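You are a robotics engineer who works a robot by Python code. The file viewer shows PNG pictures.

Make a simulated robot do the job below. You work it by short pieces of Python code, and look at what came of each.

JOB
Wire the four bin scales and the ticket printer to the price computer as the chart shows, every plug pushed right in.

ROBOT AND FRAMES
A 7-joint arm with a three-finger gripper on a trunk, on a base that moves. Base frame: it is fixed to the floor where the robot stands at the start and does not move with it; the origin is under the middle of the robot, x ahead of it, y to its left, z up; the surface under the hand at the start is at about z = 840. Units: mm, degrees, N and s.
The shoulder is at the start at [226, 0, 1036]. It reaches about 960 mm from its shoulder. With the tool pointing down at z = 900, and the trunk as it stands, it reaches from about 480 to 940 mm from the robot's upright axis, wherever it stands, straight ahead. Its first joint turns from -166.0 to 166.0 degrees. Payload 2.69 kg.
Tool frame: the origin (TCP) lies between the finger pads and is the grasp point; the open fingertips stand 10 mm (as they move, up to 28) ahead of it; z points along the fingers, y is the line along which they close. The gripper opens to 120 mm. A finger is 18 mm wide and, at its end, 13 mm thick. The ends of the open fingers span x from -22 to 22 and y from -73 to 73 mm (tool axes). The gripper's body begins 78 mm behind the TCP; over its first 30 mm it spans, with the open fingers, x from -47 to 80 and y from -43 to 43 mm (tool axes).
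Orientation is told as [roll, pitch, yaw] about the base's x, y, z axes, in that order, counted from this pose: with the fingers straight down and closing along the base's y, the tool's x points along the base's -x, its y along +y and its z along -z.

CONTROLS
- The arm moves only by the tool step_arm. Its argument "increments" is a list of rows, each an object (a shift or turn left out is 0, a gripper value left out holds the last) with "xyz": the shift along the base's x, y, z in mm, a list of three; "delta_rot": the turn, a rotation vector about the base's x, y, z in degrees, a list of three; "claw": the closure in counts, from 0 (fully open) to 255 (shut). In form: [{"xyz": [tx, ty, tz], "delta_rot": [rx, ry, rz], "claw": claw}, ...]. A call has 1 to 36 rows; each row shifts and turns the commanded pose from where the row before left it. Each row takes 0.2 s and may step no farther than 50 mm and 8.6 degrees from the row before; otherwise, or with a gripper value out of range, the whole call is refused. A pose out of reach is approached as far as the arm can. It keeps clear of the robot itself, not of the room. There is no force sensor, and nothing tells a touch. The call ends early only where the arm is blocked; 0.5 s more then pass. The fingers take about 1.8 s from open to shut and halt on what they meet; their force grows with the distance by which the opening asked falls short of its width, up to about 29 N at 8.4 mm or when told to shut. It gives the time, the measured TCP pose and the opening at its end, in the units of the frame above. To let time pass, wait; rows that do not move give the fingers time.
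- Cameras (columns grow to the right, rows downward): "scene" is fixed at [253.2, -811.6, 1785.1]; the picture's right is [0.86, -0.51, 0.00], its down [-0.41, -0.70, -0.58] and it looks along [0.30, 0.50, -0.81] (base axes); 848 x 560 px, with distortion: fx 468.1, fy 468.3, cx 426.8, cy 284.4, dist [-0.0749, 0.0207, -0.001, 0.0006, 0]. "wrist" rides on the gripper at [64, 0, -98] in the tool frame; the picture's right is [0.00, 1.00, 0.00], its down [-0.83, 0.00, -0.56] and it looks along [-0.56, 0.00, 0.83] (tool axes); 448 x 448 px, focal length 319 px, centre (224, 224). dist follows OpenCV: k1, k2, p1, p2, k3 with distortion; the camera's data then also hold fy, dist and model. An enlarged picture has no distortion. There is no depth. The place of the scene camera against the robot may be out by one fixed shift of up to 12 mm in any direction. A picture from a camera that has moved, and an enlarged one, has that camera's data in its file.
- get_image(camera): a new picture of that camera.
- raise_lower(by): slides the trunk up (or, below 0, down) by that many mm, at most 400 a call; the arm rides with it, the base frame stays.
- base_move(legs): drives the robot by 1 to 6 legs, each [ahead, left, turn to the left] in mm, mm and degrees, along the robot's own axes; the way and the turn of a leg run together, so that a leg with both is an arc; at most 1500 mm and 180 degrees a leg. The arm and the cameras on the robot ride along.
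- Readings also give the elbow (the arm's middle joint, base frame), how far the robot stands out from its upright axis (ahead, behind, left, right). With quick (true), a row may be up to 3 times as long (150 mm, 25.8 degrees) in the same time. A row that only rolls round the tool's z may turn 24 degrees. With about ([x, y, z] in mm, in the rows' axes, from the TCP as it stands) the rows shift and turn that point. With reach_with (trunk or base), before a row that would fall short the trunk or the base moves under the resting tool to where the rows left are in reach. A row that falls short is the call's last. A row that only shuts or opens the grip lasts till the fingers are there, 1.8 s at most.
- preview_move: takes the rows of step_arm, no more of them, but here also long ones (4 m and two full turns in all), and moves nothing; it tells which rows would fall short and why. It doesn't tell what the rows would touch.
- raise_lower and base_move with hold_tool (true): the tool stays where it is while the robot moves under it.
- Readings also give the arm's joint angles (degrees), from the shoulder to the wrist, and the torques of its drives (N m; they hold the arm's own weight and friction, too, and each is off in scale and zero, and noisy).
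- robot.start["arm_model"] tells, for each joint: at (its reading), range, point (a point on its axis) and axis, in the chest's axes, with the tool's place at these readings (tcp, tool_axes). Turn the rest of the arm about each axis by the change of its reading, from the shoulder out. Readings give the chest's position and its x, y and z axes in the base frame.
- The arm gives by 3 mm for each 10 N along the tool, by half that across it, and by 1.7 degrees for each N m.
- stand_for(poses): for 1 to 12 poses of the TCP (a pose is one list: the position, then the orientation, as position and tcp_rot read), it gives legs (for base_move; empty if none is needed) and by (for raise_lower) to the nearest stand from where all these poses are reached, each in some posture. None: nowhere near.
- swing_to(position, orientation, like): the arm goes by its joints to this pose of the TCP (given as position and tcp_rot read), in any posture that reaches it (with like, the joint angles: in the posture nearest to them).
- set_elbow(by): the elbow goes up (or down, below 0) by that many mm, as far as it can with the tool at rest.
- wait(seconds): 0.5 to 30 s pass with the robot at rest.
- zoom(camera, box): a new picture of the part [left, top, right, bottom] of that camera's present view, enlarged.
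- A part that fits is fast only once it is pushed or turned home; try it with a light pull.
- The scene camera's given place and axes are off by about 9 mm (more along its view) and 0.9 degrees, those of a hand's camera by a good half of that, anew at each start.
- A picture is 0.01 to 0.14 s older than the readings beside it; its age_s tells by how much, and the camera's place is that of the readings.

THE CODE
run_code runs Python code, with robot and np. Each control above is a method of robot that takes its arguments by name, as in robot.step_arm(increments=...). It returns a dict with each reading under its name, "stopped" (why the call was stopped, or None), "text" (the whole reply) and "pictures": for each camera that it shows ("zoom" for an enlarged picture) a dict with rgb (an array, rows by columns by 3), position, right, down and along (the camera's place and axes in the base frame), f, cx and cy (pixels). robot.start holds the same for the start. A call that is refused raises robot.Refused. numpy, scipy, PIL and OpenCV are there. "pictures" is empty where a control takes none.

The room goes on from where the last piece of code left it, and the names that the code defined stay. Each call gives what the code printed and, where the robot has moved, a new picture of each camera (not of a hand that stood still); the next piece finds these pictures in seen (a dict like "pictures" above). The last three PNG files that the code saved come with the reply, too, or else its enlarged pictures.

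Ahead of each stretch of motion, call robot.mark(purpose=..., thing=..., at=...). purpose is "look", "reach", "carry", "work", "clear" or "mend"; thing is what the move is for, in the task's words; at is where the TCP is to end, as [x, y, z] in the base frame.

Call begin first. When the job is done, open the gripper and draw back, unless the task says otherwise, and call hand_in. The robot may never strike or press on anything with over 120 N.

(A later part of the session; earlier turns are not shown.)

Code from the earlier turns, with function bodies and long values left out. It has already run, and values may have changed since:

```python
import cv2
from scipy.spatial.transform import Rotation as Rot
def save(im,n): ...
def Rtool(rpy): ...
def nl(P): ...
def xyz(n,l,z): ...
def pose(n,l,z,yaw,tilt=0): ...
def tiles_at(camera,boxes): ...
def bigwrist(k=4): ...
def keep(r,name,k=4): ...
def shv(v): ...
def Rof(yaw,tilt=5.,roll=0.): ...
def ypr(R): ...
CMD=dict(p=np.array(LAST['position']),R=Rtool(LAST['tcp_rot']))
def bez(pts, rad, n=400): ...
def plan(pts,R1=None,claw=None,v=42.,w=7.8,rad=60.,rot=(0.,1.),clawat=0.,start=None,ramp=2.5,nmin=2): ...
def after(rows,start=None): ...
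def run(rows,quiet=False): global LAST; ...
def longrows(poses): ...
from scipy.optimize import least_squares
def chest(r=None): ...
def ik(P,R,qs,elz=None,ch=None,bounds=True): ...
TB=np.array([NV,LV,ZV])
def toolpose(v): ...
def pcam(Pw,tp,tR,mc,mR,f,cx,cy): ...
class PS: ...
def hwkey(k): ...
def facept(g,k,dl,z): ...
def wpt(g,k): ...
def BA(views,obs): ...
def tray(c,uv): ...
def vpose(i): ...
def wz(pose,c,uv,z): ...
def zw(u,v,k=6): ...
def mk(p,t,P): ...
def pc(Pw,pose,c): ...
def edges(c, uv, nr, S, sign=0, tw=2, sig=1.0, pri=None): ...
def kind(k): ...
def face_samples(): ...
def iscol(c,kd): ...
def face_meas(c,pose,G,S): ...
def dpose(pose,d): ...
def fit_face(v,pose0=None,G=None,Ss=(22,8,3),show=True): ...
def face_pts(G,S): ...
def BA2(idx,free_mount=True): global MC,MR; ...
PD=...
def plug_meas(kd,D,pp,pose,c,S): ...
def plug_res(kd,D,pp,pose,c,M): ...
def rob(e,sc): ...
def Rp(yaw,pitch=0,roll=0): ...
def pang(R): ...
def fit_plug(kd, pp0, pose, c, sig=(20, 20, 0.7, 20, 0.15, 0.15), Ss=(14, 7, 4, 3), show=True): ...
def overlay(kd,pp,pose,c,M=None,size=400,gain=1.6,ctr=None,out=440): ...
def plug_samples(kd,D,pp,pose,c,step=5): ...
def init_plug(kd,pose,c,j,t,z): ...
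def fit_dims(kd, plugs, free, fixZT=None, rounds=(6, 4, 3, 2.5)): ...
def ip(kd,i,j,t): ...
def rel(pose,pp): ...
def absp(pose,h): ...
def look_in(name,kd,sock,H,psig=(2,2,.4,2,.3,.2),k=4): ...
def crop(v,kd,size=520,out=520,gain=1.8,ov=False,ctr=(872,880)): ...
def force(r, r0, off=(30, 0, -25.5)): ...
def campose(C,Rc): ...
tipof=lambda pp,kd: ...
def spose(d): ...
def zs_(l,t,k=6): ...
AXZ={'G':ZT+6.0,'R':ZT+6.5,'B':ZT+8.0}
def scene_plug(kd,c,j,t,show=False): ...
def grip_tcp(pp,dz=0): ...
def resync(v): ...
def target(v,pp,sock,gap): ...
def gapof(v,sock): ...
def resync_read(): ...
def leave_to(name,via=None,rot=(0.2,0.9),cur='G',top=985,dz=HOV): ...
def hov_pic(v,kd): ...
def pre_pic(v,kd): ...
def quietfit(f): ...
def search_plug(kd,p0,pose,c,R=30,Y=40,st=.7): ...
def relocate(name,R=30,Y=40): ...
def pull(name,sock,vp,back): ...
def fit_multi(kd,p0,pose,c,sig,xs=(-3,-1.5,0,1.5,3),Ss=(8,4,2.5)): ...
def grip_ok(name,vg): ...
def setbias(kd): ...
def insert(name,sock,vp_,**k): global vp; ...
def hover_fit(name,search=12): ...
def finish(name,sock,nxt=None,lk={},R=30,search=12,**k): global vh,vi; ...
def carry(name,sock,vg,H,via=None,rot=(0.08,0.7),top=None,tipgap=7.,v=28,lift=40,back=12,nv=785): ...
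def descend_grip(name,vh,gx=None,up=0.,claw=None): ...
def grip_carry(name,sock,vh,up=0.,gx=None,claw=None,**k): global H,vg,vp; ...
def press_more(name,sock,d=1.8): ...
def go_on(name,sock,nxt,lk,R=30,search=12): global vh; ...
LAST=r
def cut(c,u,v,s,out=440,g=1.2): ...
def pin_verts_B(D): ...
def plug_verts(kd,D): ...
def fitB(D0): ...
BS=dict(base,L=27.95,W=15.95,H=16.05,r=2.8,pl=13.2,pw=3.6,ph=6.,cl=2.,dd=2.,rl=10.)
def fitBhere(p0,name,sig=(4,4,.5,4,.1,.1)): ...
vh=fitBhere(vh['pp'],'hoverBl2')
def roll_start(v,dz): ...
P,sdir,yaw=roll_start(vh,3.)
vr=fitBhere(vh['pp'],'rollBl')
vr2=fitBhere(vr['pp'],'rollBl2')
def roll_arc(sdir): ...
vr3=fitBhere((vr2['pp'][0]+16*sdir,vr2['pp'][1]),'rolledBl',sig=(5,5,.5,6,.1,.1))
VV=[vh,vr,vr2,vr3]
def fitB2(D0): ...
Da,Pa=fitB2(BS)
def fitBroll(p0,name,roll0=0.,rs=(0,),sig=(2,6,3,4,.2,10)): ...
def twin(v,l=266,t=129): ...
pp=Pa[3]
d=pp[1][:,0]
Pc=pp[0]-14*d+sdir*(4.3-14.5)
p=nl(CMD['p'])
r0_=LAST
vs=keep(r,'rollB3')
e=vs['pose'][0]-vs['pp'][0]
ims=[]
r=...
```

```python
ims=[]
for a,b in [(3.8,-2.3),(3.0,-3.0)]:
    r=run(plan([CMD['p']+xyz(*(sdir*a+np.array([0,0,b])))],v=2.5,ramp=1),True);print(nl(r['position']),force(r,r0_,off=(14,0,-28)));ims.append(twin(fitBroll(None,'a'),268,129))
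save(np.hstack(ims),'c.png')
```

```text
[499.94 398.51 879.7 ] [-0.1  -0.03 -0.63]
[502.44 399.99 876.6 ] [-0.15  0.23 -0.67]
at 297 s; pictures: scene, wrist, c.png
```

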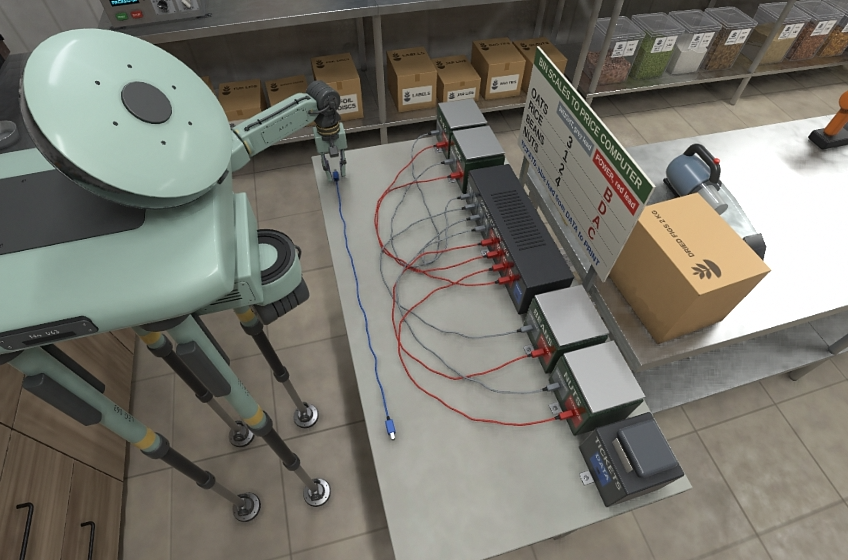

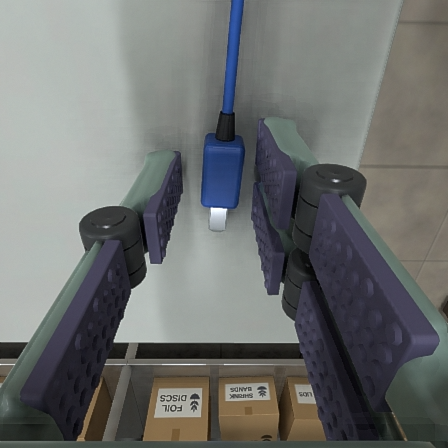

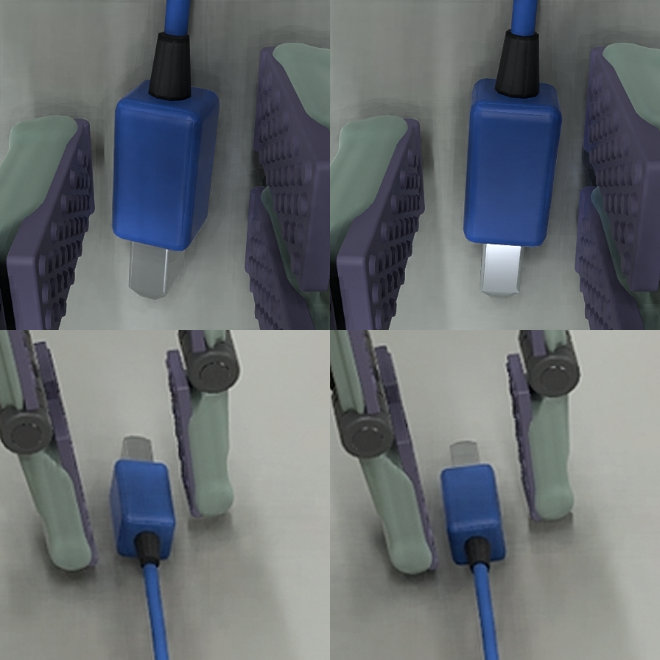

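```python
vs=keep(LAST,'rollB4');vs['pose']=toolpose(vs);sc,p1=search_plug('B',(np.array([501,413.5,AXZ['B']]),Rp(88)),vs['pose'],vs['cam'],R=5,Y=8,st=.4)
vs['pp']=fit_multi('B',(p1[0]+[0,0,1.5],p1[1]),vs['pose'],vs['cam'],sig=(4,4,1.5,4,.1,.1),Ss=(14,6,3));pp=vs['pp'];print(pp[0],pang(pp[1]),vs['pose'][0])
resync(vs);d=pp[1][:,0];sdir=np.cross(d,[0,0,1.]);yaw=pang(pp[1])[0];Wr=20.
Pc=pp[0]-14*d+sdir*(1.2-Wr/2);Pc[2]=pp[0][2]+36.4;p=nl(CMD['p']);r0_=LAST
mk('mend','plug of the blue lead, rolled a quarter turn',xyz(*Pc))
rows=plan([xyz(p[0],p[1],Pc[2]+5)],v=8,ramp=1)
rows+=plan([xyz(Pc[0],Pc[1],Pc[2]+5),xyz(Pc[0],Pc[1],Pc[2]-2.4)],Rof(yaw,0),v=4,rad=2,ramp=1.5,claw=212,rot=(0,.5),start=after(rows))+[dict(xyz=[0,0,0])]
r=run(rows)
vs=keep(r,'rollB5');vs['pose']=toolpose(vs);vs['pp']=fit_multi('B',pp,vs['pose'],vs['cam'],sig=(4,4,1.5,4,.1,.1),Ss=(14,6,3));e=vs['pose'][0]-vs['pp'][0]
print('pad edge from axis %.2f'%(e@sdir+LAST['opening']/2),'TCP over axis %.2f'%e[2],force(r,r0_,off=(14,0,-28)))
save(twin(fitBroll(None,'a'),268,129),'c.png')
```

```text
plug fit n 200 / 202
[501.74 413.65 846.76] [85.87  0.03 -0.01] [502.28 399.78 876.69]
t 299.0 stop None | cmd [491.96 400.32 880.76] [85.87 -0.    0.  ] | read-cmd [2.11 0.06 3.34] [-0.17  0.1  -0.2 ] | open 20.1
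   q [-117.0, 95.6, 83.1, 90.7, -95.7, -96.5, -59.9] tq [-0.93, 17.17, -9.44, -0.53, 0.06, 0.01, -0.24] chest z 1032.1
  plug fit n 159 / 178
pad edge from axis 2.03 TCP over axis 36.23 [-0.06 -0.14 -4.92]
at 299 s; pictures: scene, wrist, c.png
```

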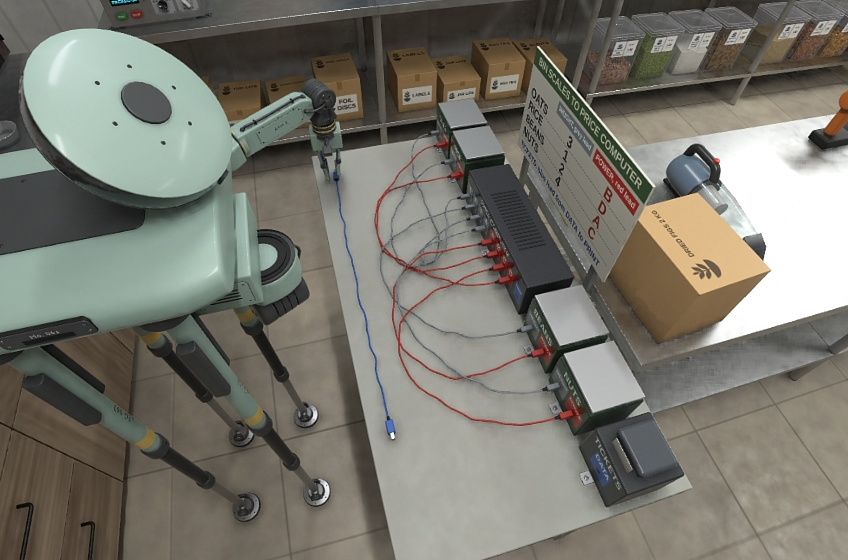

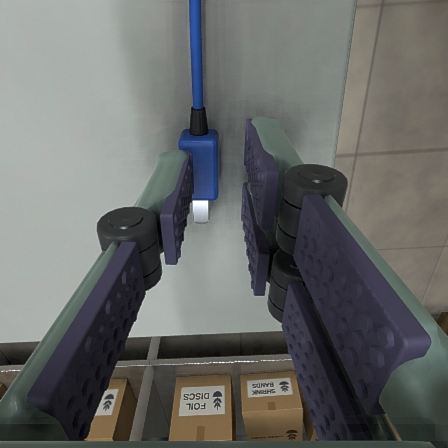

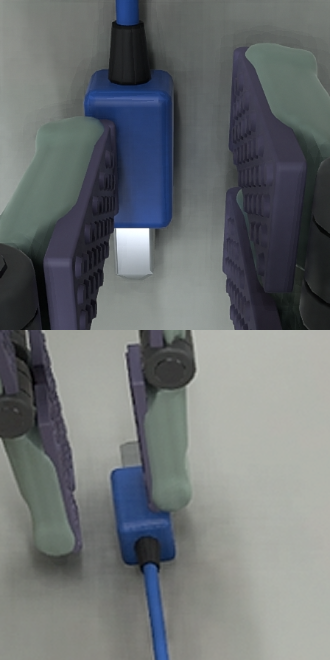

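```python
def arc(th,xb):
    t=np.radians(th);a=5.3-xb;return np.array([2.7*t-a*np.cos(t)+13.3*np.sin(t)+a,2.7+a*np.sin(t)+13.3*np.cos(t)-16])
def roll_est(pp0,sdir,ths,name='roll'):
    c=zw(215,176,3);v=dict(p=np.array(LAST['position']),R=Rtool(LAST['tcp_rot']),cam=c);pose=toolpose(v);best=None
    sg=np.sign(np.cross([0,0,1.],sdir)@pp0[1][:,0])
    for th in ths:
        t=np.radians(th);dx=5.3+2.7*t-5.3*np.cos(t)+5.3*np.sin(t);dz=5.3*(np.sin(t)+np.cos(t)-1)
        for ds in (-2,0,2):
            p0=(pp0[0]+sdir*(dx+ds)+[0,0,dz],pp0[1]@Rp(0,0,sg*th))
            pp,M=fit_plug('B',p0,pose,c,sig=(1.5,1.5,1.5,3,.5,8),Ss=(8,4,2.5),show=False);e=plug_res('B',PD['B'],pp,pose,c,M);sc=(np.minimum(M[3],10)*(abs(e)<1)).sum()
            if best is None or sc>best[0]: best=(sc,pp,(abs(e)<1).sum(),len(e))
    pp=best[1];th=sg*pang(pp[1])[2];e=pose[0]-pp[0]
    print('roll %.0f'%th,'fit',best[2:],'centre moved %.1f'%((pp[0]-pp0[0])@sdir),'pad edge rel centre',np.round([e@sdir+LAST['opening']/2,e[2]-28.2],1),'yaw %.1f'%pang(pp[1])[0])
    return th,pp,pose,c
def roll_to(t0,t1,xb):
    p0=CMD['p'];pts=[]
    for t in np.linspace(t0,t1,max(2,int(abs(t1-t0)/10)+1))[1:]:
        a=arc(t,xb)-arc(t0,xb);pts.append(p0+xyz(*(sdir*a[0]+np.array([0,0,a[1]]))))
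    return run(plan(pts,v=2.5,rad=1,ramp=1),True)
pp00=vs['pp'];ims=[]
for t0_,t1_ in [(0,30),(30,45)]:
    r=roll_to(t0_,t1_,2.0);print(force(r,r0_,off=(14,0,-28)));th,pp,pose,c=roll_est(pp00,sdir,(t1_-15,t1_,t1_+15))
    ims.append(np.vstack([overlay('B',pp,pose,c,size=448,out=330,ctr=(224,224),gain=1.2),cut(zs_(269,129),425,275,190,out=330)]))
    if th<t1_-15: break
save(np.hstack(ims),'c.png')
```

```text
[ 0.63  1.38 -4.68]
roll 11 fit (np.int64(99), 118) centre moved 0.4 pad edge rel centre [8.6 6. ] yaw 86.7
at 300 s; pictures: scene, wrist, c.png
```

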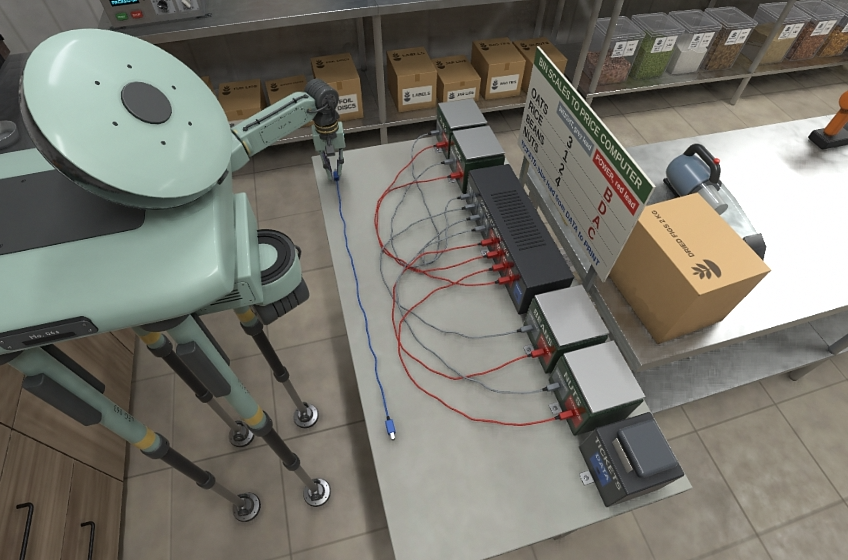

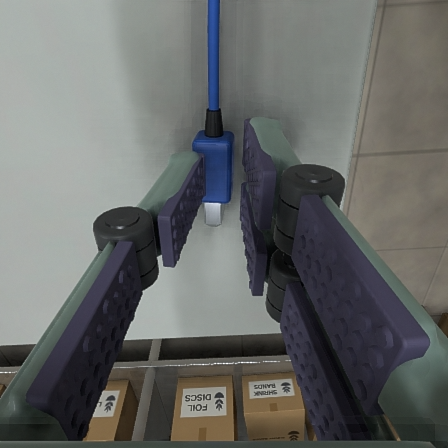

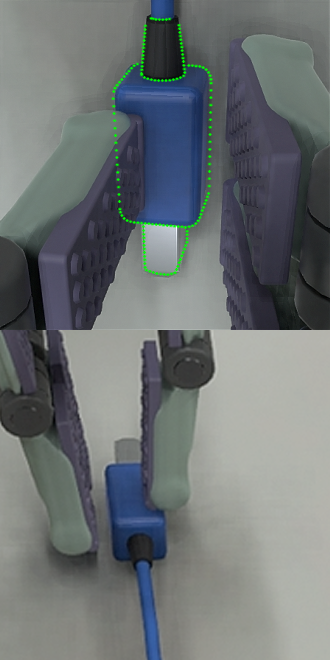

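```python
ims=[]
for k in range(2):
    r=run([dict(xyz=[0,0,.9]),dict(xyz=[0,0,0])],True);print(nl(r['position']),force(r,r0_,off=(14,0,-28)));th,pp,pose,c=roll_est(pp00,sdir,(0,15,30,45))
    ims.append(np.vstack([overlay('B',pp,pose,c,size=448,out=330,ctr=(224,224),gain=1.2),cut(zs_(269,129),425,275,190,out=330)]))
    if th>18: break
save(np.hstack(ims),'c.png')
```

```text
[500.31 400.26 882.2 ] [ 0.53 -0.15 -2.22]
roll 4 fit (np.int64(107), 125) centre moved 1.4 pad edge rel centre [7.5 6.6] yaw 85.6
[500.65 400.14 882.4 ] [ 0.25 -0.79 -1.91]
roll 8 fit (np.int64(130), 138) centre moved 1.4 pad edge rel centre [7.8 6.3] yaw 86.0
at 302 s; pictures: scene, wrist, c.png
```

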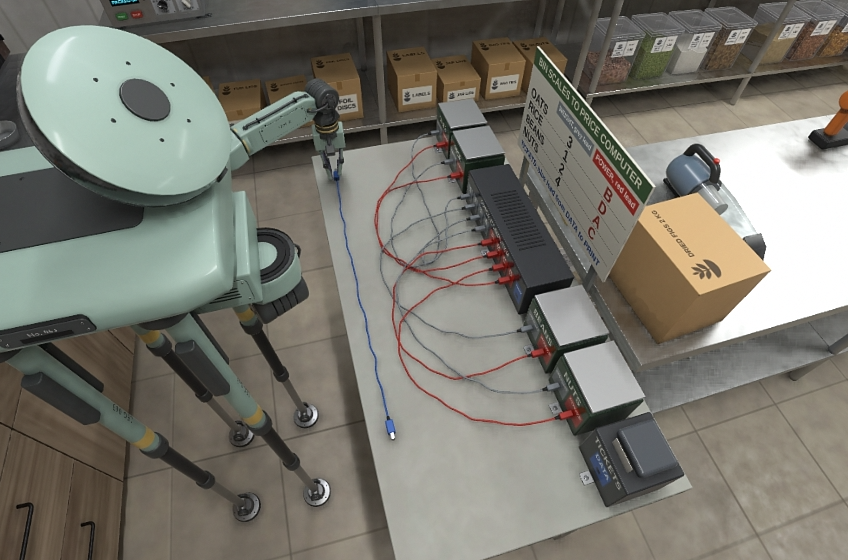

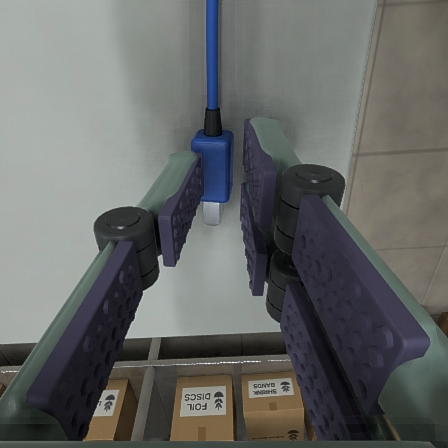

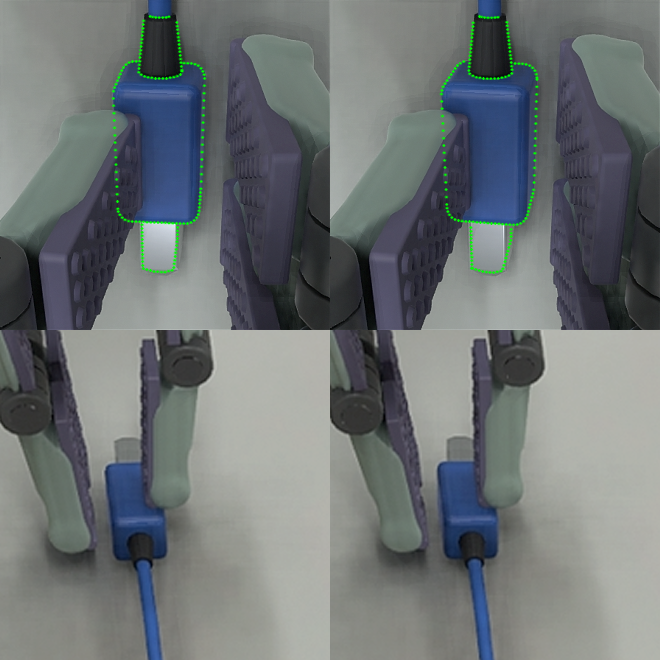

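```python
ims=[]
for k in range(2):
    r=run([dict(xyz=[0,0,.7]),dict(xyz=[0,0,0])],True);print(nl(r['position']),force(r,r0_,off=(14,0,-28)));th,pp,pose,c=roll_est(pp00,sdir,(0,15,30,45))
    ims.append(np.vstack([overlay('B',pp,pose,c,size=448,out=330,ctr=(224,224),gain=1.2),cut(zs_(269,129),425,275,190,out=330)]))
    if th>18: break
save(np.hstack(ims),'c.png')
```

```text
[500.49 401.13 883.4 ] [-0.21 -0.48 -1.9 ]
roll 23 fit (np.int64(119), 132) centre moved 3.5 pad edge rel centre [5.  6.2] yaw 85.8
at 303 s; pictures: scene, wrist, c.png
```

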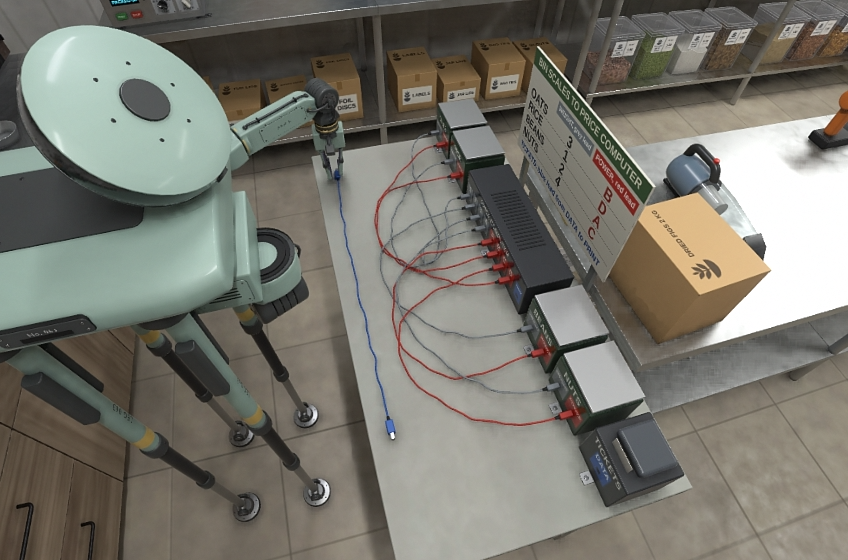

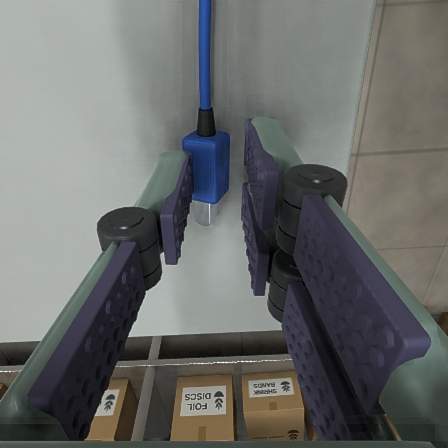

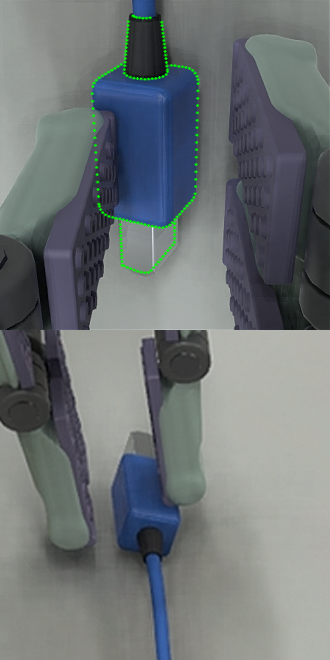

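```python
def roll_stage(t0,t1,xb,extra):
    a=arc(t1,xb)-arc(t0,xb);dv=sdir*a[0]+np.array([0,0,a[1]])
    rows=([dict(xyz=[0,0,-extra])] if extra else [])+plan([CMD['p']+xyz(*dv)],v=2.5,ramp=1)
    return run(rows,True)
ims=[];xb=2.2
for t1_,ex in [(38,1.2),(52,.3),(66,0)]:
    r=roll_stage(th,t1_,xb,ex);print(force(r,r0_,off=(14,0,-28)));th,pp,pose,c=roll_est(pp00,sdir,(t1_-25,t1_-10,t1_+5,t1_+20))
    ims.append(np.vstack([overlay('B',pp,pose,c,size=448,out=330,ctr=(224,224),gain=1.2),cut(zs_(269,129),425,275,190,out=330)]))
    e=pose[0]-pp[0];ex_,ez_=e@sdir+LAST['opening']/2,e[2]-28.2;xb=ex_*np.cos(np.radians(th))-ez_*np.sin(np.radians(th));print('  contact at %.1f'%xb)
    if abs(th-t1_)>10 or xb>4.3: break
save(np.hstack(ims),'c.png')
```

```text
[-1.28 -0.72 -2.71]
roll 42 fit (np.int64(113), 128) centre moved 6.7 pad edge rel centre [6.4 4. ] yaw 85.9
  contact at 2.2
[-0.01 -0.27  0.77]
roll 15 fit (np.int64(65), 82) centre moved 2.1 pad edge rel centre [13.4  0.1] yaw 86.0
  contact at 12.8
at 305 s; pictures: scene, wrist, c.png
```

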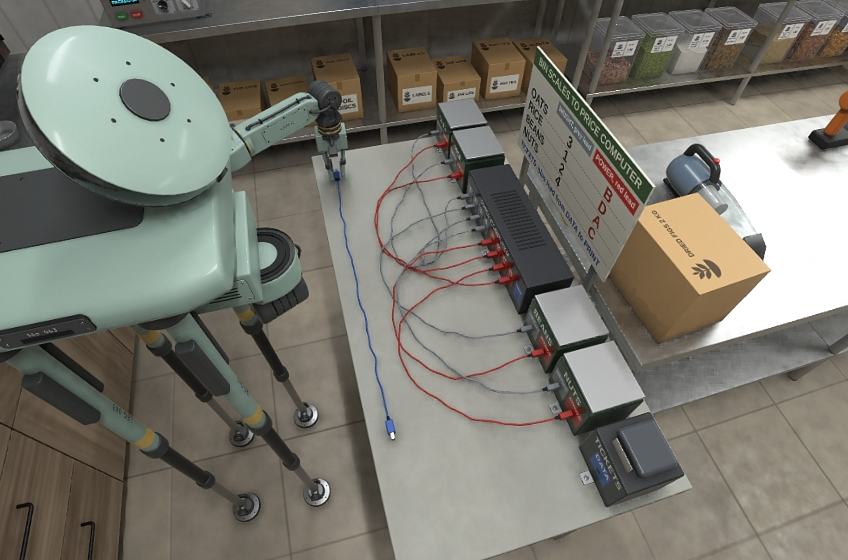

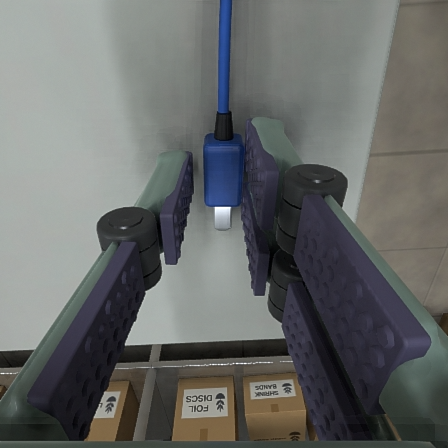

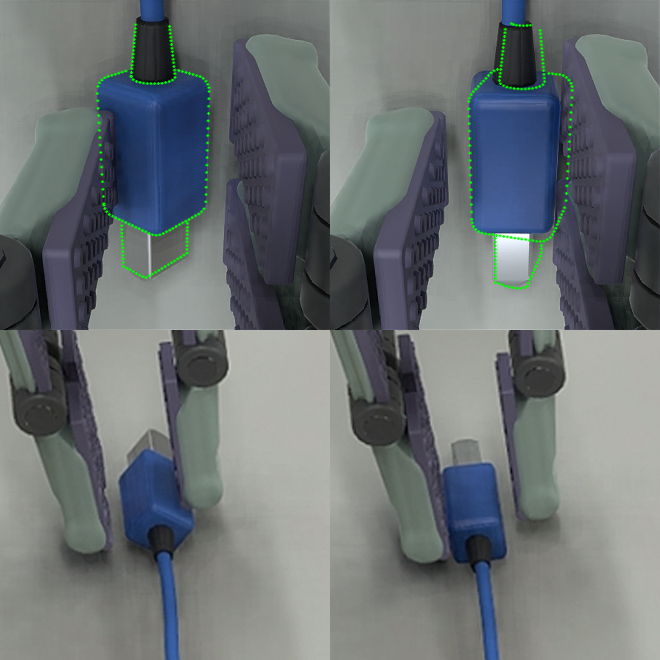

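```python
def find_flat(guess,name,R=6):
    v=keep(LAST,name);v['pose']=toolpose(v);sc,p1=search_plug('B',guess,v['pose'],v['cam'],R=R,Y=8,st=.4)
    v['pp']=fit_multi('B',(p1[0]+[0,0,1.],p1[1]),v['pose'],v['cam'],sig=(4,4,1.5,4,.1,.1),Ss=(14,6,3));print(v['pp'][0],pang(v['pp'][1]),v['pose'][0]);return v
def state(ths):
    global th,pp,pose,c,xb
    th,pp,pose,c=roll_est(pp00,sdir,ths);e=pose[0]-pp[0];ex_,ez_=e@sdir+LAST['opening']/2,e[2]-28.2;xb=ex_*np.cos(np.radians(th))-ez_*np.sin(np.radians(th))
    print('   contact at %.1f, normal %.1f'%(xb,ex_*np.sin(np.radians(th))+ez_*np.cos(np.radians(th))),'F',force(LAST,r0_,off=(14,0,-28)))
    ims.append(overlay('B',pp,pose,c,size=380,out=260,ctr=(224,210),gain=1.2))
vs=find_flat((np.array([502.5,413.5,AXZ['B']]),Rp(86)),'rollB6');pp=vs['pp']
resync(vs);d=pp[1][:,0];sdir=np.cross(d,[0,0,1.]);yaw=pang(pp[1])[0]
Pc=pp[0]-14*d+sdir*(1.2-LAST['opening']/2);Pc[2]=pp[0][2]+36.6;p=nl(CMD['p']);r0_=LAST
mk('mend','plug of the blue lead, rolled a quarter turn',xyz(*Pc))
r=run(plan([xyz(p[0]-.8,p[1],Pc[2]+4),xyz(Pc[0],Pc[1],Pc[2]+4),xyz(Pc[0],Pc[1],Pc[2]-.7)],v=4,rad=2,ramp=1.5)+[dict(xyz=[0,0,0])])
pp00=pp;ims=[];state((0,))
if 0.3<xb<3.2:
    r=roll_stage(0,22,xb,0);state((0,12,25))
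save(np.hstack(ims),'c.png')
```

```text
plug fit n 185 / 200
[505.86 413.52 847.15] [85.74  0.01 -0.04] [506.88 399.15 878.5 ]
t 306.8 stop None | cmd [496.09 400.2  883.05] [85.84  0.1  -0.01] | read-cmd [ 0.41 -0.43  0.35] [-0.14  0.1  -0.09] | open 19.9
   q [-116.5, 95.3, 83.3, 90.6, -95.3, -96.5, -60.3] tq [-1.12, 18.45, -11.28, -0.58, -0.11, 0.04, -0.19] chest z 1038.2
roll 0 fit (np.int64(117), 129) centre moved 0.2 pad edge rel centre [1.3 8.5] yaw 85.4
   contact at 1.2, normal 8.5 F [-0.05 -0.38 -1.27]
roll 1 fit (np.int64(136), 148) centre moved 2.1 pad edge rel centre [6.4 8.6] yaw 84.7
   contact at 6.2, normal 8.7 F [ 0.01 -0.08 -0.55]
at 308 s; pictures: scene, wrist, c.png
```

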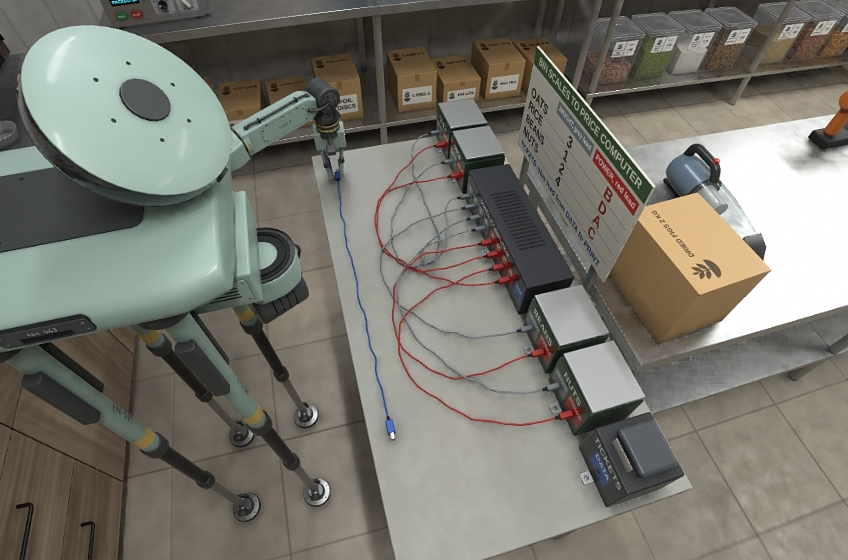

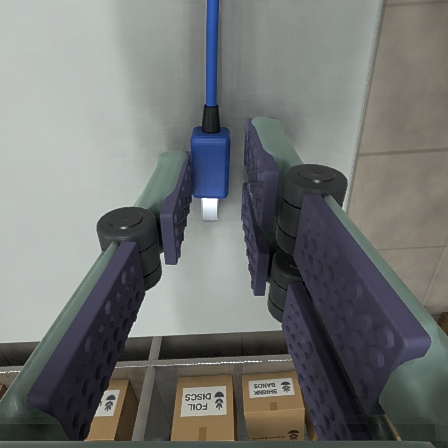

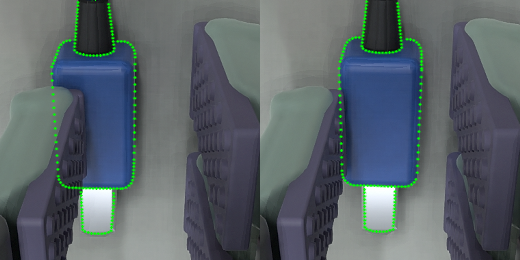

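```python
pp00=pp;ims=[]
r=run([dict(xyz=[float(x) for x in xyz(*(-sdir*3.9))]),dict(xyz=[0,0,0]),dict(xyz=[0,0,-1.9]),dict(xyz=[0,0,0])],True);state((0,))
if 1<xb<3.6:
    r=roll_stage(0,22,xb,0);state((0,12,25))
save(np.hstack(ims),'c.png')
```

```text
roll -0 fit (np.int64(133), 141) centre moved -0.5 pad edge rel centre [2.9 8.3] yaw 84.5
   contact at 3.0, normal 8.3 F [ 0.03  0.13 -3.56]
roll 20 fit (np.int64(115), 140) centre moved 2.3 pad edge rel centre [5.5 6.5] yaw 84.4
   contact at 2.9, normal 8.0 F [-0.35 -0.89 -2.56]
at 310 s; pictures: scene, wrist, c.png
```

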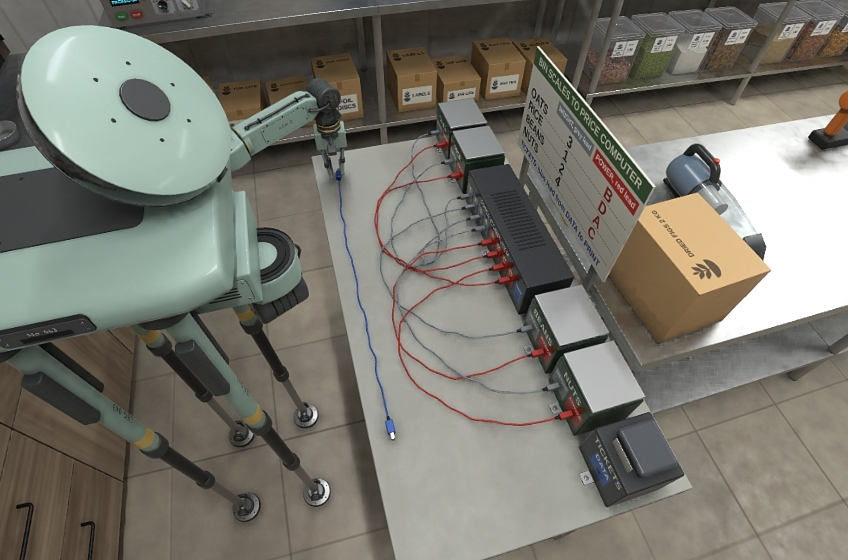

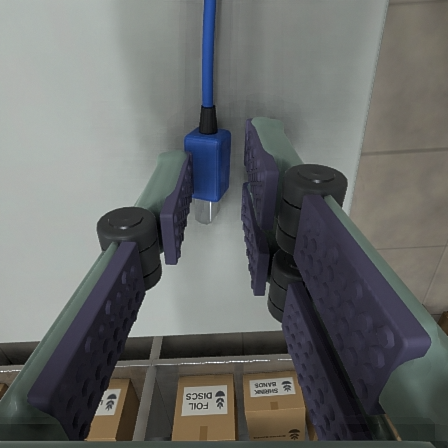

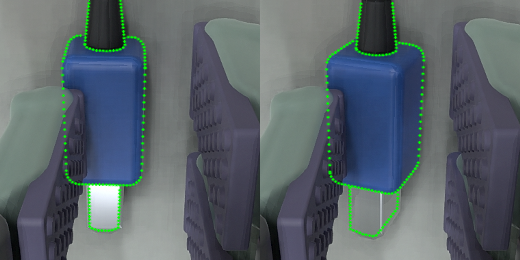

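```python
ims=[]
r=roll_stage(th,36,xb,.6);state((20,35,50))
for k in range(4):
    if th<28 or xb>4.8 or th>72: break
    r=run([dict(xyz=[0,0,-1.3]),dict(xyz=[0,0,0])],True);state((0,th-10,th+8,th+25,90))
save(np.hstack(ims),'c.png')
```

```text
roll 45 fit (np.int64(136), 145) centre moved 3.5 pad edge rel centre [9.1 1.9] yaw 83.8
   contact at 5.2, normal 7.7 F [-0.04  0.12 -0.55]
at 311 s; pictures: scene, wrist, c.png
```

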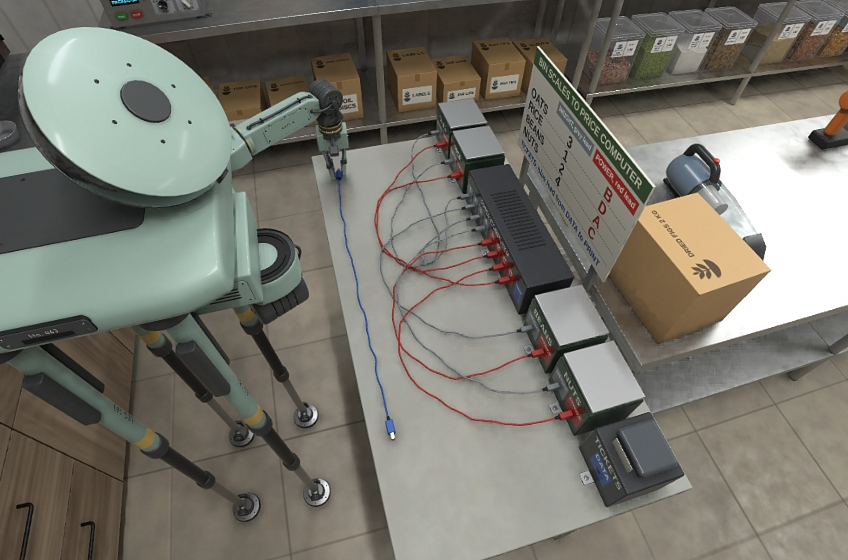

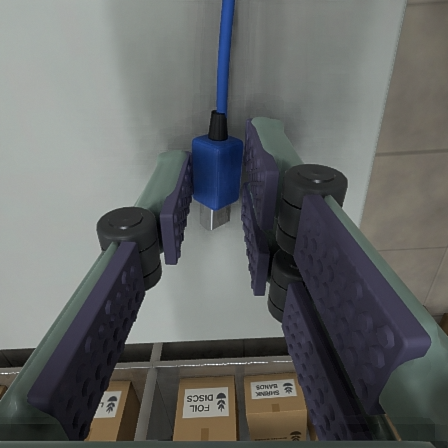

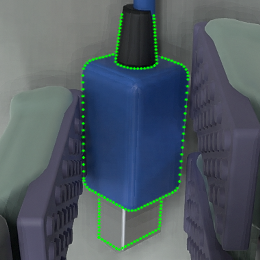

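```python
def hand_roll(C,phi0,d0,phi1,d1,dC=np.zeros(3),n=None,claw=None):
    # rows that lean the hand about the plug's axis; d: fingertips past the plug's centre
    n=n or max(2,int(np.ceil(max(abs(phi1-phi0)/3.5,abs(d1-d0)/1.3,np.linalg.norm(dC)/2))));ax=np.cross([0,0,1.],sdir);rows=[]
    def tcp(t):
        ph=np.radians(phi0+(phi1-phi0)*t);u=-np.sin(ph)*sdir-np.cos(ph)*np.array([0,0,1.]);return C+dC*t+(d0+(d1-d0)*t-28.2)*u
    for i in range(n):
        row=dict(xyz=[float(x) for x in xyz(*(tcp((i+1)/n)-tcp(i/n)))],delta_rot=[float(x) for x in xyz(*ax)*(phi1-phi0)/n])
        if claw is not None: row['claw']=claw
        rows.append(row)
    return rows
def state2(ths,C0):
    global th,pp,pose,c
    c=zw(215,176,3);pose=toolpose(dict(p=np.array(LAST['position']),R=Rtool(LAST['tcp_rot']),cam=c));best=None;sg=np.sign(np.cross([0,0,1.],sdir)@pp00[1][:,0])
    for t_ in ths:
        for ds in (-2.5,0,2.5):
            z=pp00[0][2]+5.3*(abs(np.sin(np.radians(t_)))+abs(np.cos(np.radians(t_)))-1)
            q,M=fit_plug('B',(np.r_[(C0+sdir*ds)[:2],z],pp00[1]@Rp(0,0,sg*t_)),pose,c,sig=(1.5,1.5,1.5,3,.5,8),Ss=(8,4,2.5),show=False);e=plug_res('B',PD['B'],q,pose,c,M);sc=(np.minimum(M[3],10)*(abs(e)<1)).sum()
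            if best is None or sc>best[0]: best=(sc,q,(abs(e)<1).sum(),len(e))
    pp=best[1];th=sg*pang(pp[1])[2];h=pose[1].T@(pp[0]-14*pp[1][:,0]-pose[0])
    print('roll %.0f'%th,'fit',int(best[2]),best[3],'centre in tool',h,'centre z',round(pp[0][2]-pp00[0][2],1),'open',LAST['opening'],'hand',ypr(TB.T@pose[1]),'F',force(LAST,r0_,off=(14,0,-28)))
    ims.append(overlay('B',pp,pose,c,size=380,out=260,ctr=(224,210),gain=1.2))
ims=[]
r=run(hand_roll(pp[0],0,-1.9,6,1.6)+[dict(xyz=[0,0,0])],True);state2((0,30,45,60,90),pp[0])
ims.append(cut(zs_(269,129),425,275,190,out=260));save(np.hstack(ims),'c.png')
```

```text
roll 2 fit 115 153 centre in tool [ 0.51  1.17 29.92] centre z -0.3 open 20.5 hand [85.94 -0.08  5.94] F [-0.4  -0.15  0.31]
at 312 s; pictures: scene, wrist, c.png
```

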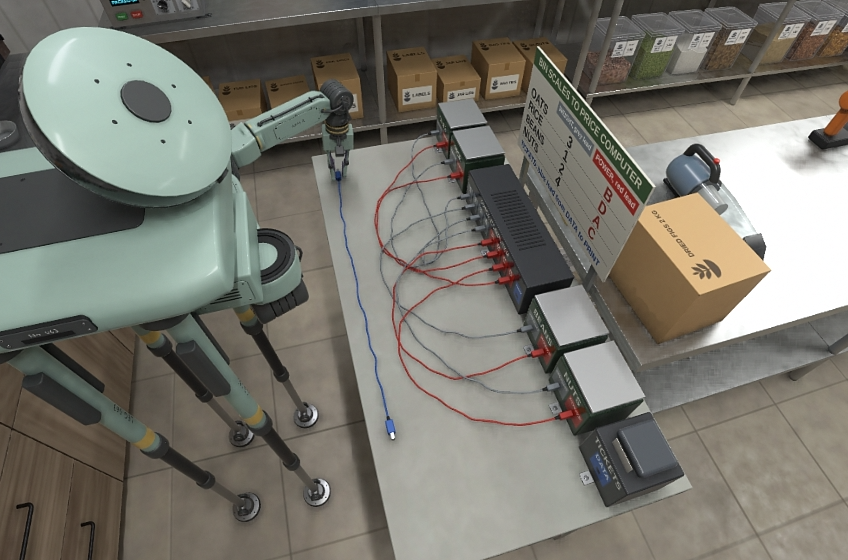

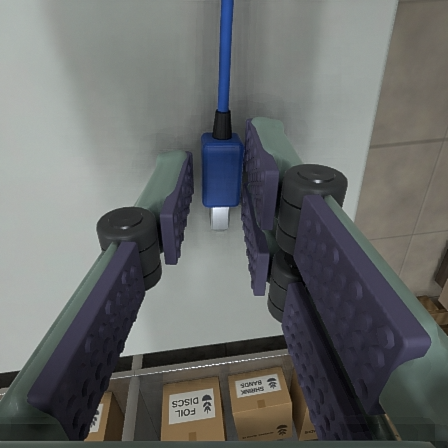

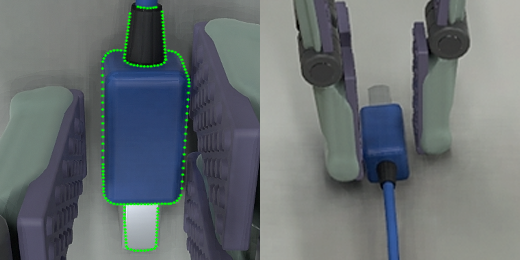

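```python
def hand_at(T,phi,w,yaw):
    # TCP pose with the pushing pad's edge at T, leaning phi toward sdir
    ph=np.radians(phi);z=np.array([0,0,1.]);u=-np.sin(ph)*sdir-np.cos(ph)*z;wv=np.cos(ph)*sdir-np.sin(ph)*z
    return T-wv*w/2-28.2*u,TB.T@Rot.from_rotvec(np.cross(z,sdir)*ph).as_matrix()@TB@Rof(yaw,0)
def state3(ths,C0=None):
    global th,pp,pose,c,xb,Tn
    c=zw(215,176,3);pose=toolpose(dict(p=np.array(LAST['position']),R=Rtool(LAST['tcp_rot']),cam=c));best=None;sg=np.sign(np.cross([0,0,1.],sdir)@pp00[1][:,0])
    for t_ in ths:
        t=np.radians(t_);dx=5.3+2.7*t-5.3*np.cos(t)+5.3*np.sin(t);dz=5.3*(abs(np.sin(t))+abs(np.cos(t))-1)
        for ds in (-3,-1,1):
            p0=(pp00[0]+sdir*(dx+ds) if C0 is None else C0+sdir*(ds+1));p0=np.r_[p0[:2],pp00[0][2]+dz]
            q,M=fit_plug('B',(p0,pp00[1]@Rp(0,0,sg*t_)),pose,c,sig=(1.5,1.5,1.2,3,.5,8 if t_ else 2),Ss=(8,4,2.5),show=False);e=plug_res('B',PD['B'],q,pose,c,M);sc=(np.minimum(M[3],10)*(abs(e)<1)).sum()
            if best is None or sc>best[0]: best=(sc,q,(abs(e)<1).sum(),len(e))
    pp=best[1];th=sg*pang(pp[1])[2];ys=np.sign(pose[1][:,1]@sdir);Tn=pose[0]+pose[1]@np.array([0,ys*LAST['opening']/2,28.2]);e=Tn-(pp[0]-14*pp[1][:,0]);a,b=e@sdir,e[2];t=np.radians(th);xb=a*np.cos(t)-b*np.sin(t)
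    print('roll %.0f'%th,'fit',int(best[2]),best[3],'edge on face at %.1f, normal %.1f, along %.1f'%(xb,a*np.sin(t)+b*np.cos(t),e@pp[1][:,0]),'moved %.1f'%((pp[0]-pp00[0])@sdir),'open',LAST['opening'],'hand',ypr(TB.T@pose[1]),'F',force(LAST,r0_,off=(14,0,-28)))
    ims.append(overlay('B',pp,pose,c,size=380,out=260,ctr=(224,210),gain=1.2))
pp00=(np.r_[pp[0][:2],pp00[0][2]],Rp(pang(pp[1])[0]));yaw=pang(pp00[1])[0];d=pp00[1][:,0];sdir=-np.cross(d,[0,0,1.])
CMD['p']=TB.T@pose[0];CMD['R']=TB.T@pose[1];p=pose[0]
T=pp00[0]-14*d+1.5*sdir+np.array([0,0,8+3.]);P,R=hand_at(T,-25,18.5,yaw)
mk('mend','plug of the blue lead, rolled a quarter turn',xyz(*P))
rows=plan([xyz(p[0],p[1],p[2]+13)],v=8,ramp=1);rows+=plan([xyz(P[0],P[1],P[2]+6),xyz(*P)],R,v=6,w=5,rad=3,rot=(0,.8),claw=215,start=after(rows))+[dict(xyz=[0,0,0])]
pv=robot.preview_move(increments=rows)['text'];print(pv)
if pv.startswith('every'):
    r=run(rows);r0_=r;ims=[];state3((0,));ims.append(cut(zs_(269,129),425,275,190,out=260));save(np.hstack(ims),'c.png')
```

```text
every row is in reach
t 314.3 stop None | cmd [527.31 396.92 879.67] [84.68 -0.   25.  ] | read-cmd [-1.79 -0.18  0.03] [-0.28  0.1   0.1 ] | open 18.5
   q [-97.8, 106.4, 101.6, 79.8, -97.1, -104.5, -62.8] tq [-1.19, 21.33, -10.02, -2.83, 0.39, -0.48, -0.24] chest z 1037.9
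roll 2 fit 106 135 edge on face at 1.1, normal 11.7, along -0.3 moved 1.1 open 18.5 hand [84.62  0.03 25.14] F [0. 0. 0.]
at 314 s; pictures: scene, wrist, c.png
```

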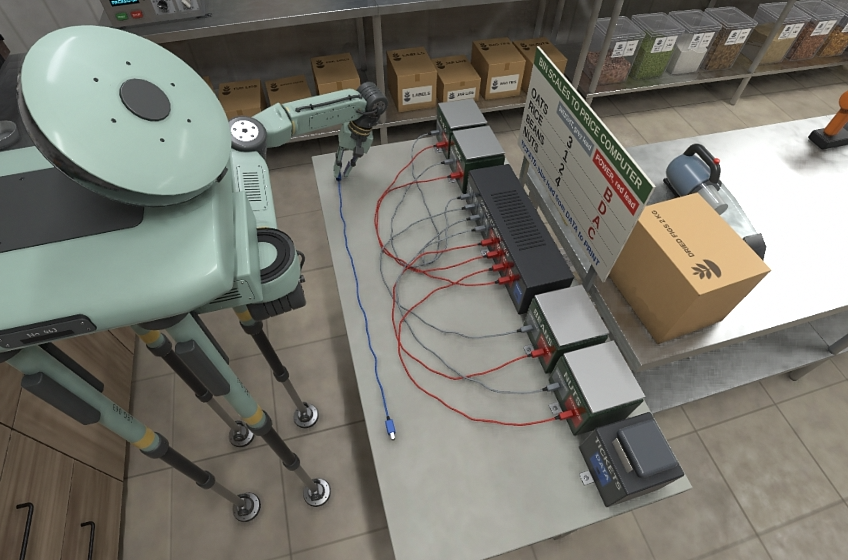

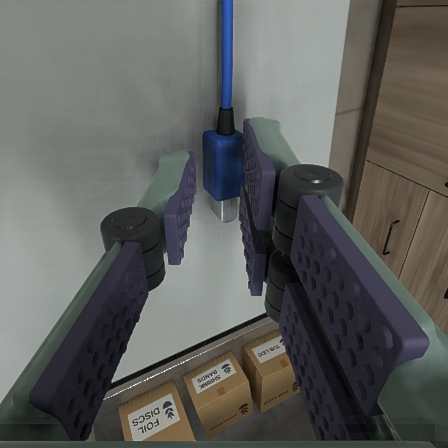

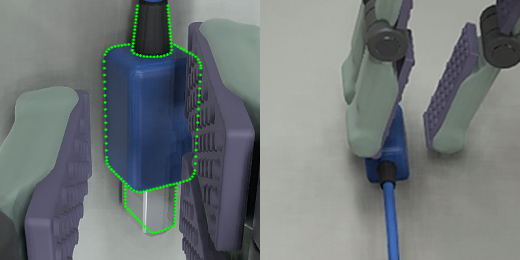

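```python
def slow(dv,v=1.5):
    n=max(1,int(np.ceil(np.linalg.norm(dv)/v)));return [dict(xyz=[float(x) for x in xyz(*(np.array(dv)/n))]) for i in range(n)]
def arc_rows(t0,t1,xb,extra=0.,v=1.2):
    rows=[];ts=np.linspace(t0,t1,max(2,int(abs(t1-t0)*.28/v)+2))
    for a,b in zip(ts[:-1],ts[1:]):
        q=arc(b,xb)-arc(a,xb);rows.append(dict(xyz=[float(x) for x in xyz(*(sdir*q[0]+np.array([0,0,q[1]-extra/(len(ts)-1)])))]))
    return rows
pp00=(np.r_[pp[0][:2],pp00[0][2]],pp00[1]);ims=[]
r=run(slow([0,0,-5.3],2)+[dict(xyz=[0,0,0])],True);state3((0,))
if .3<xb<3 and force(r,r0_,off=(14,0,-28))[2]<-1.5:
    for t1_ in (20,33):
        r=run(arc_rows(max(th,0),t1_,xb,.2),True);state3((t1_-20,t1_-8,t1_+4))
        if abs(th-t1_)>9 or xb>3.5: break
save(np.hstack(ims),'c.png')
```

```text
roll -0 fit 77 108 edge on face at 0.9, normal 8.6, along -0.8 moved -1.0 open 18.5 hand [84.57  0.04 25.18] F [-1.28  0.01 -5.24]
roll 21 fit 105 131 edge on face at 0.3, normal 8.0, along -0.8 moved 3.7 open 18.5 hand [84.63  0.06 25.35] F [ 0.41  0.47 -4.9 ]
roll 36 fit 131 156 edge on face at 0.6, normal 7.7, along -0.7 moved 6.2 open 18.6 hand [84.58  0.18 25.39] F [ 0.52  0.13 -4.89]
at 317 s; pictures: scene, wrist, c.png
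```

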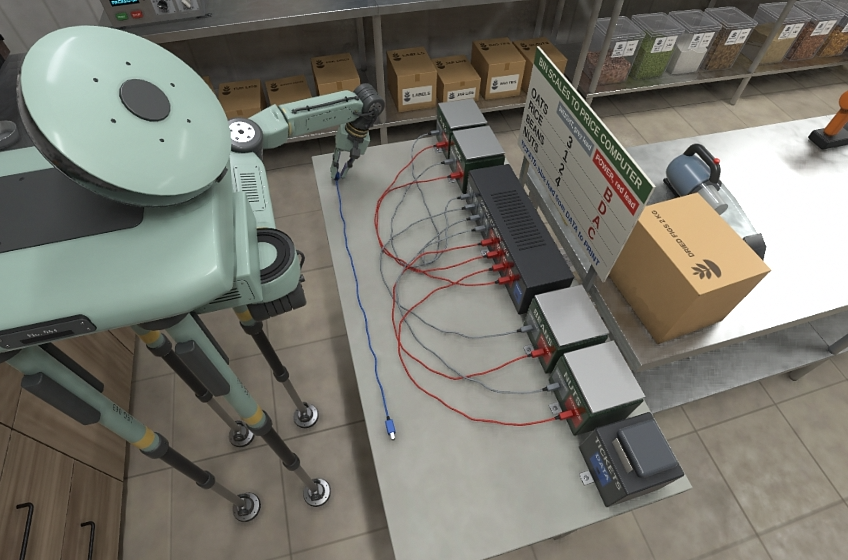

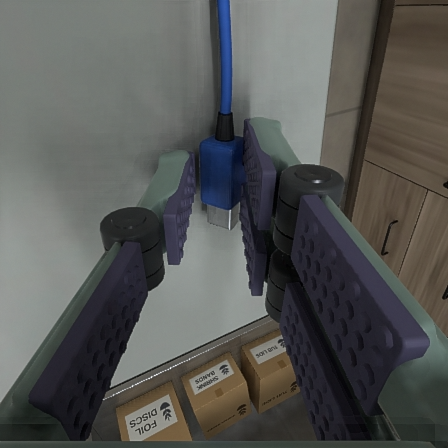

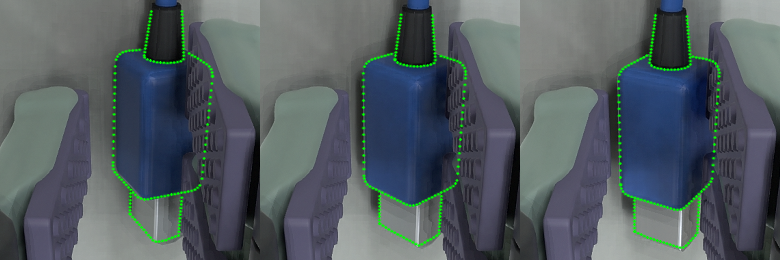

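```python
ims=[]
r=run(arc_rows(th,45,xb,0,v=.8),True);state3((30,42,54))
if th>38 and xb<3.5:
    r=run([dict(claw=225),dict(xyz=[0,0,0])],True);state3((30,42,54,65))
ims.append(cut(zs_(266,129),425,275,190,out=260));save(np.hstack(ims),'c.png')
```

```text
roll 47 fit 115 152 edge on face at 1.4, normal 7.3, along -0.3 moved 8.0 open 18.6 hand [84.73  0.05 25.38] F [ 2.24  0.73 -5.28]
roll 46 fit 123 158 edge on face at 1.7, normal 7.6, along -0.3 moved 7.3 open 18.0 hand [84.86 -0.   25.21] F [ 2.6  -0.35 -5.59]
at 319 s; pictures: scene, wrist, c.png
```

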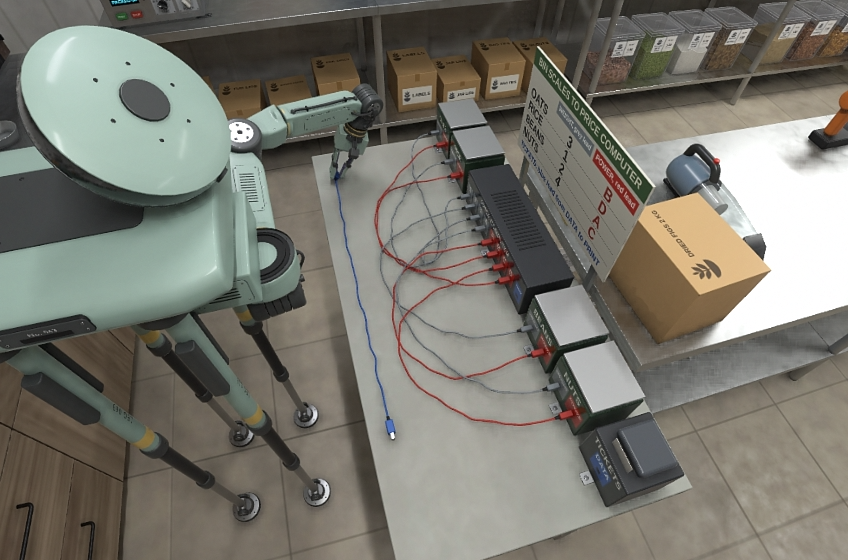

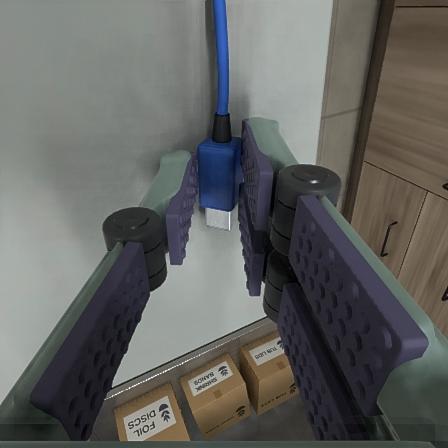

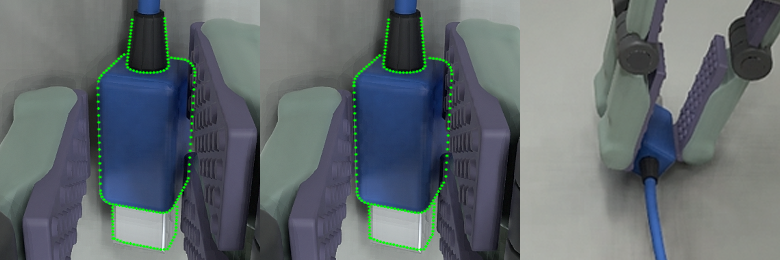

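```python
ims=[]
rows=hand_roll(pp[0],-25,-1.3,4,-1.3,dC=sdir*5+np.array([0,0,-.4]),n=10)+[dict(xyz=[0,0,0])]
pv=robot.preview_move(increments=rows)['text'];print(pv)
if pv.startswith('every'):
    C1=pp[0]+sdir*5;r=run(rows);state3((0,46,62,76,90),C1)
    ims.append(cut(zs_(266,129),425,275,190,out=260));save(np.hstack(ims),'c.png')
```

```text
every row is in reach
t 321.6 stop None | cmd [496.13 399.83 875.81] [84.68 -0.   -4.  ] | read-cmd [-0.72  0.18  1.89] [-0.18 -0.1  -0.1 ] | open 17.3
   q [-119.1, 100.1, 88.7, 91.5, -102.4, -87.6, -57.0] tq [-0.6, 17.37, -10.36, -1.06, 0.0, 0.29, -0.18] chest z 1036.1
roll 74 fit 112 137 edge on face at 1.8, normal 7.2, along -0.1 moved 12.1 open 17.3 hand [84.7  -0.05 -4.15] F [ 3.51 -0.3  -3.44]
at 322 s; pictures: scene, wrist, c.png
```

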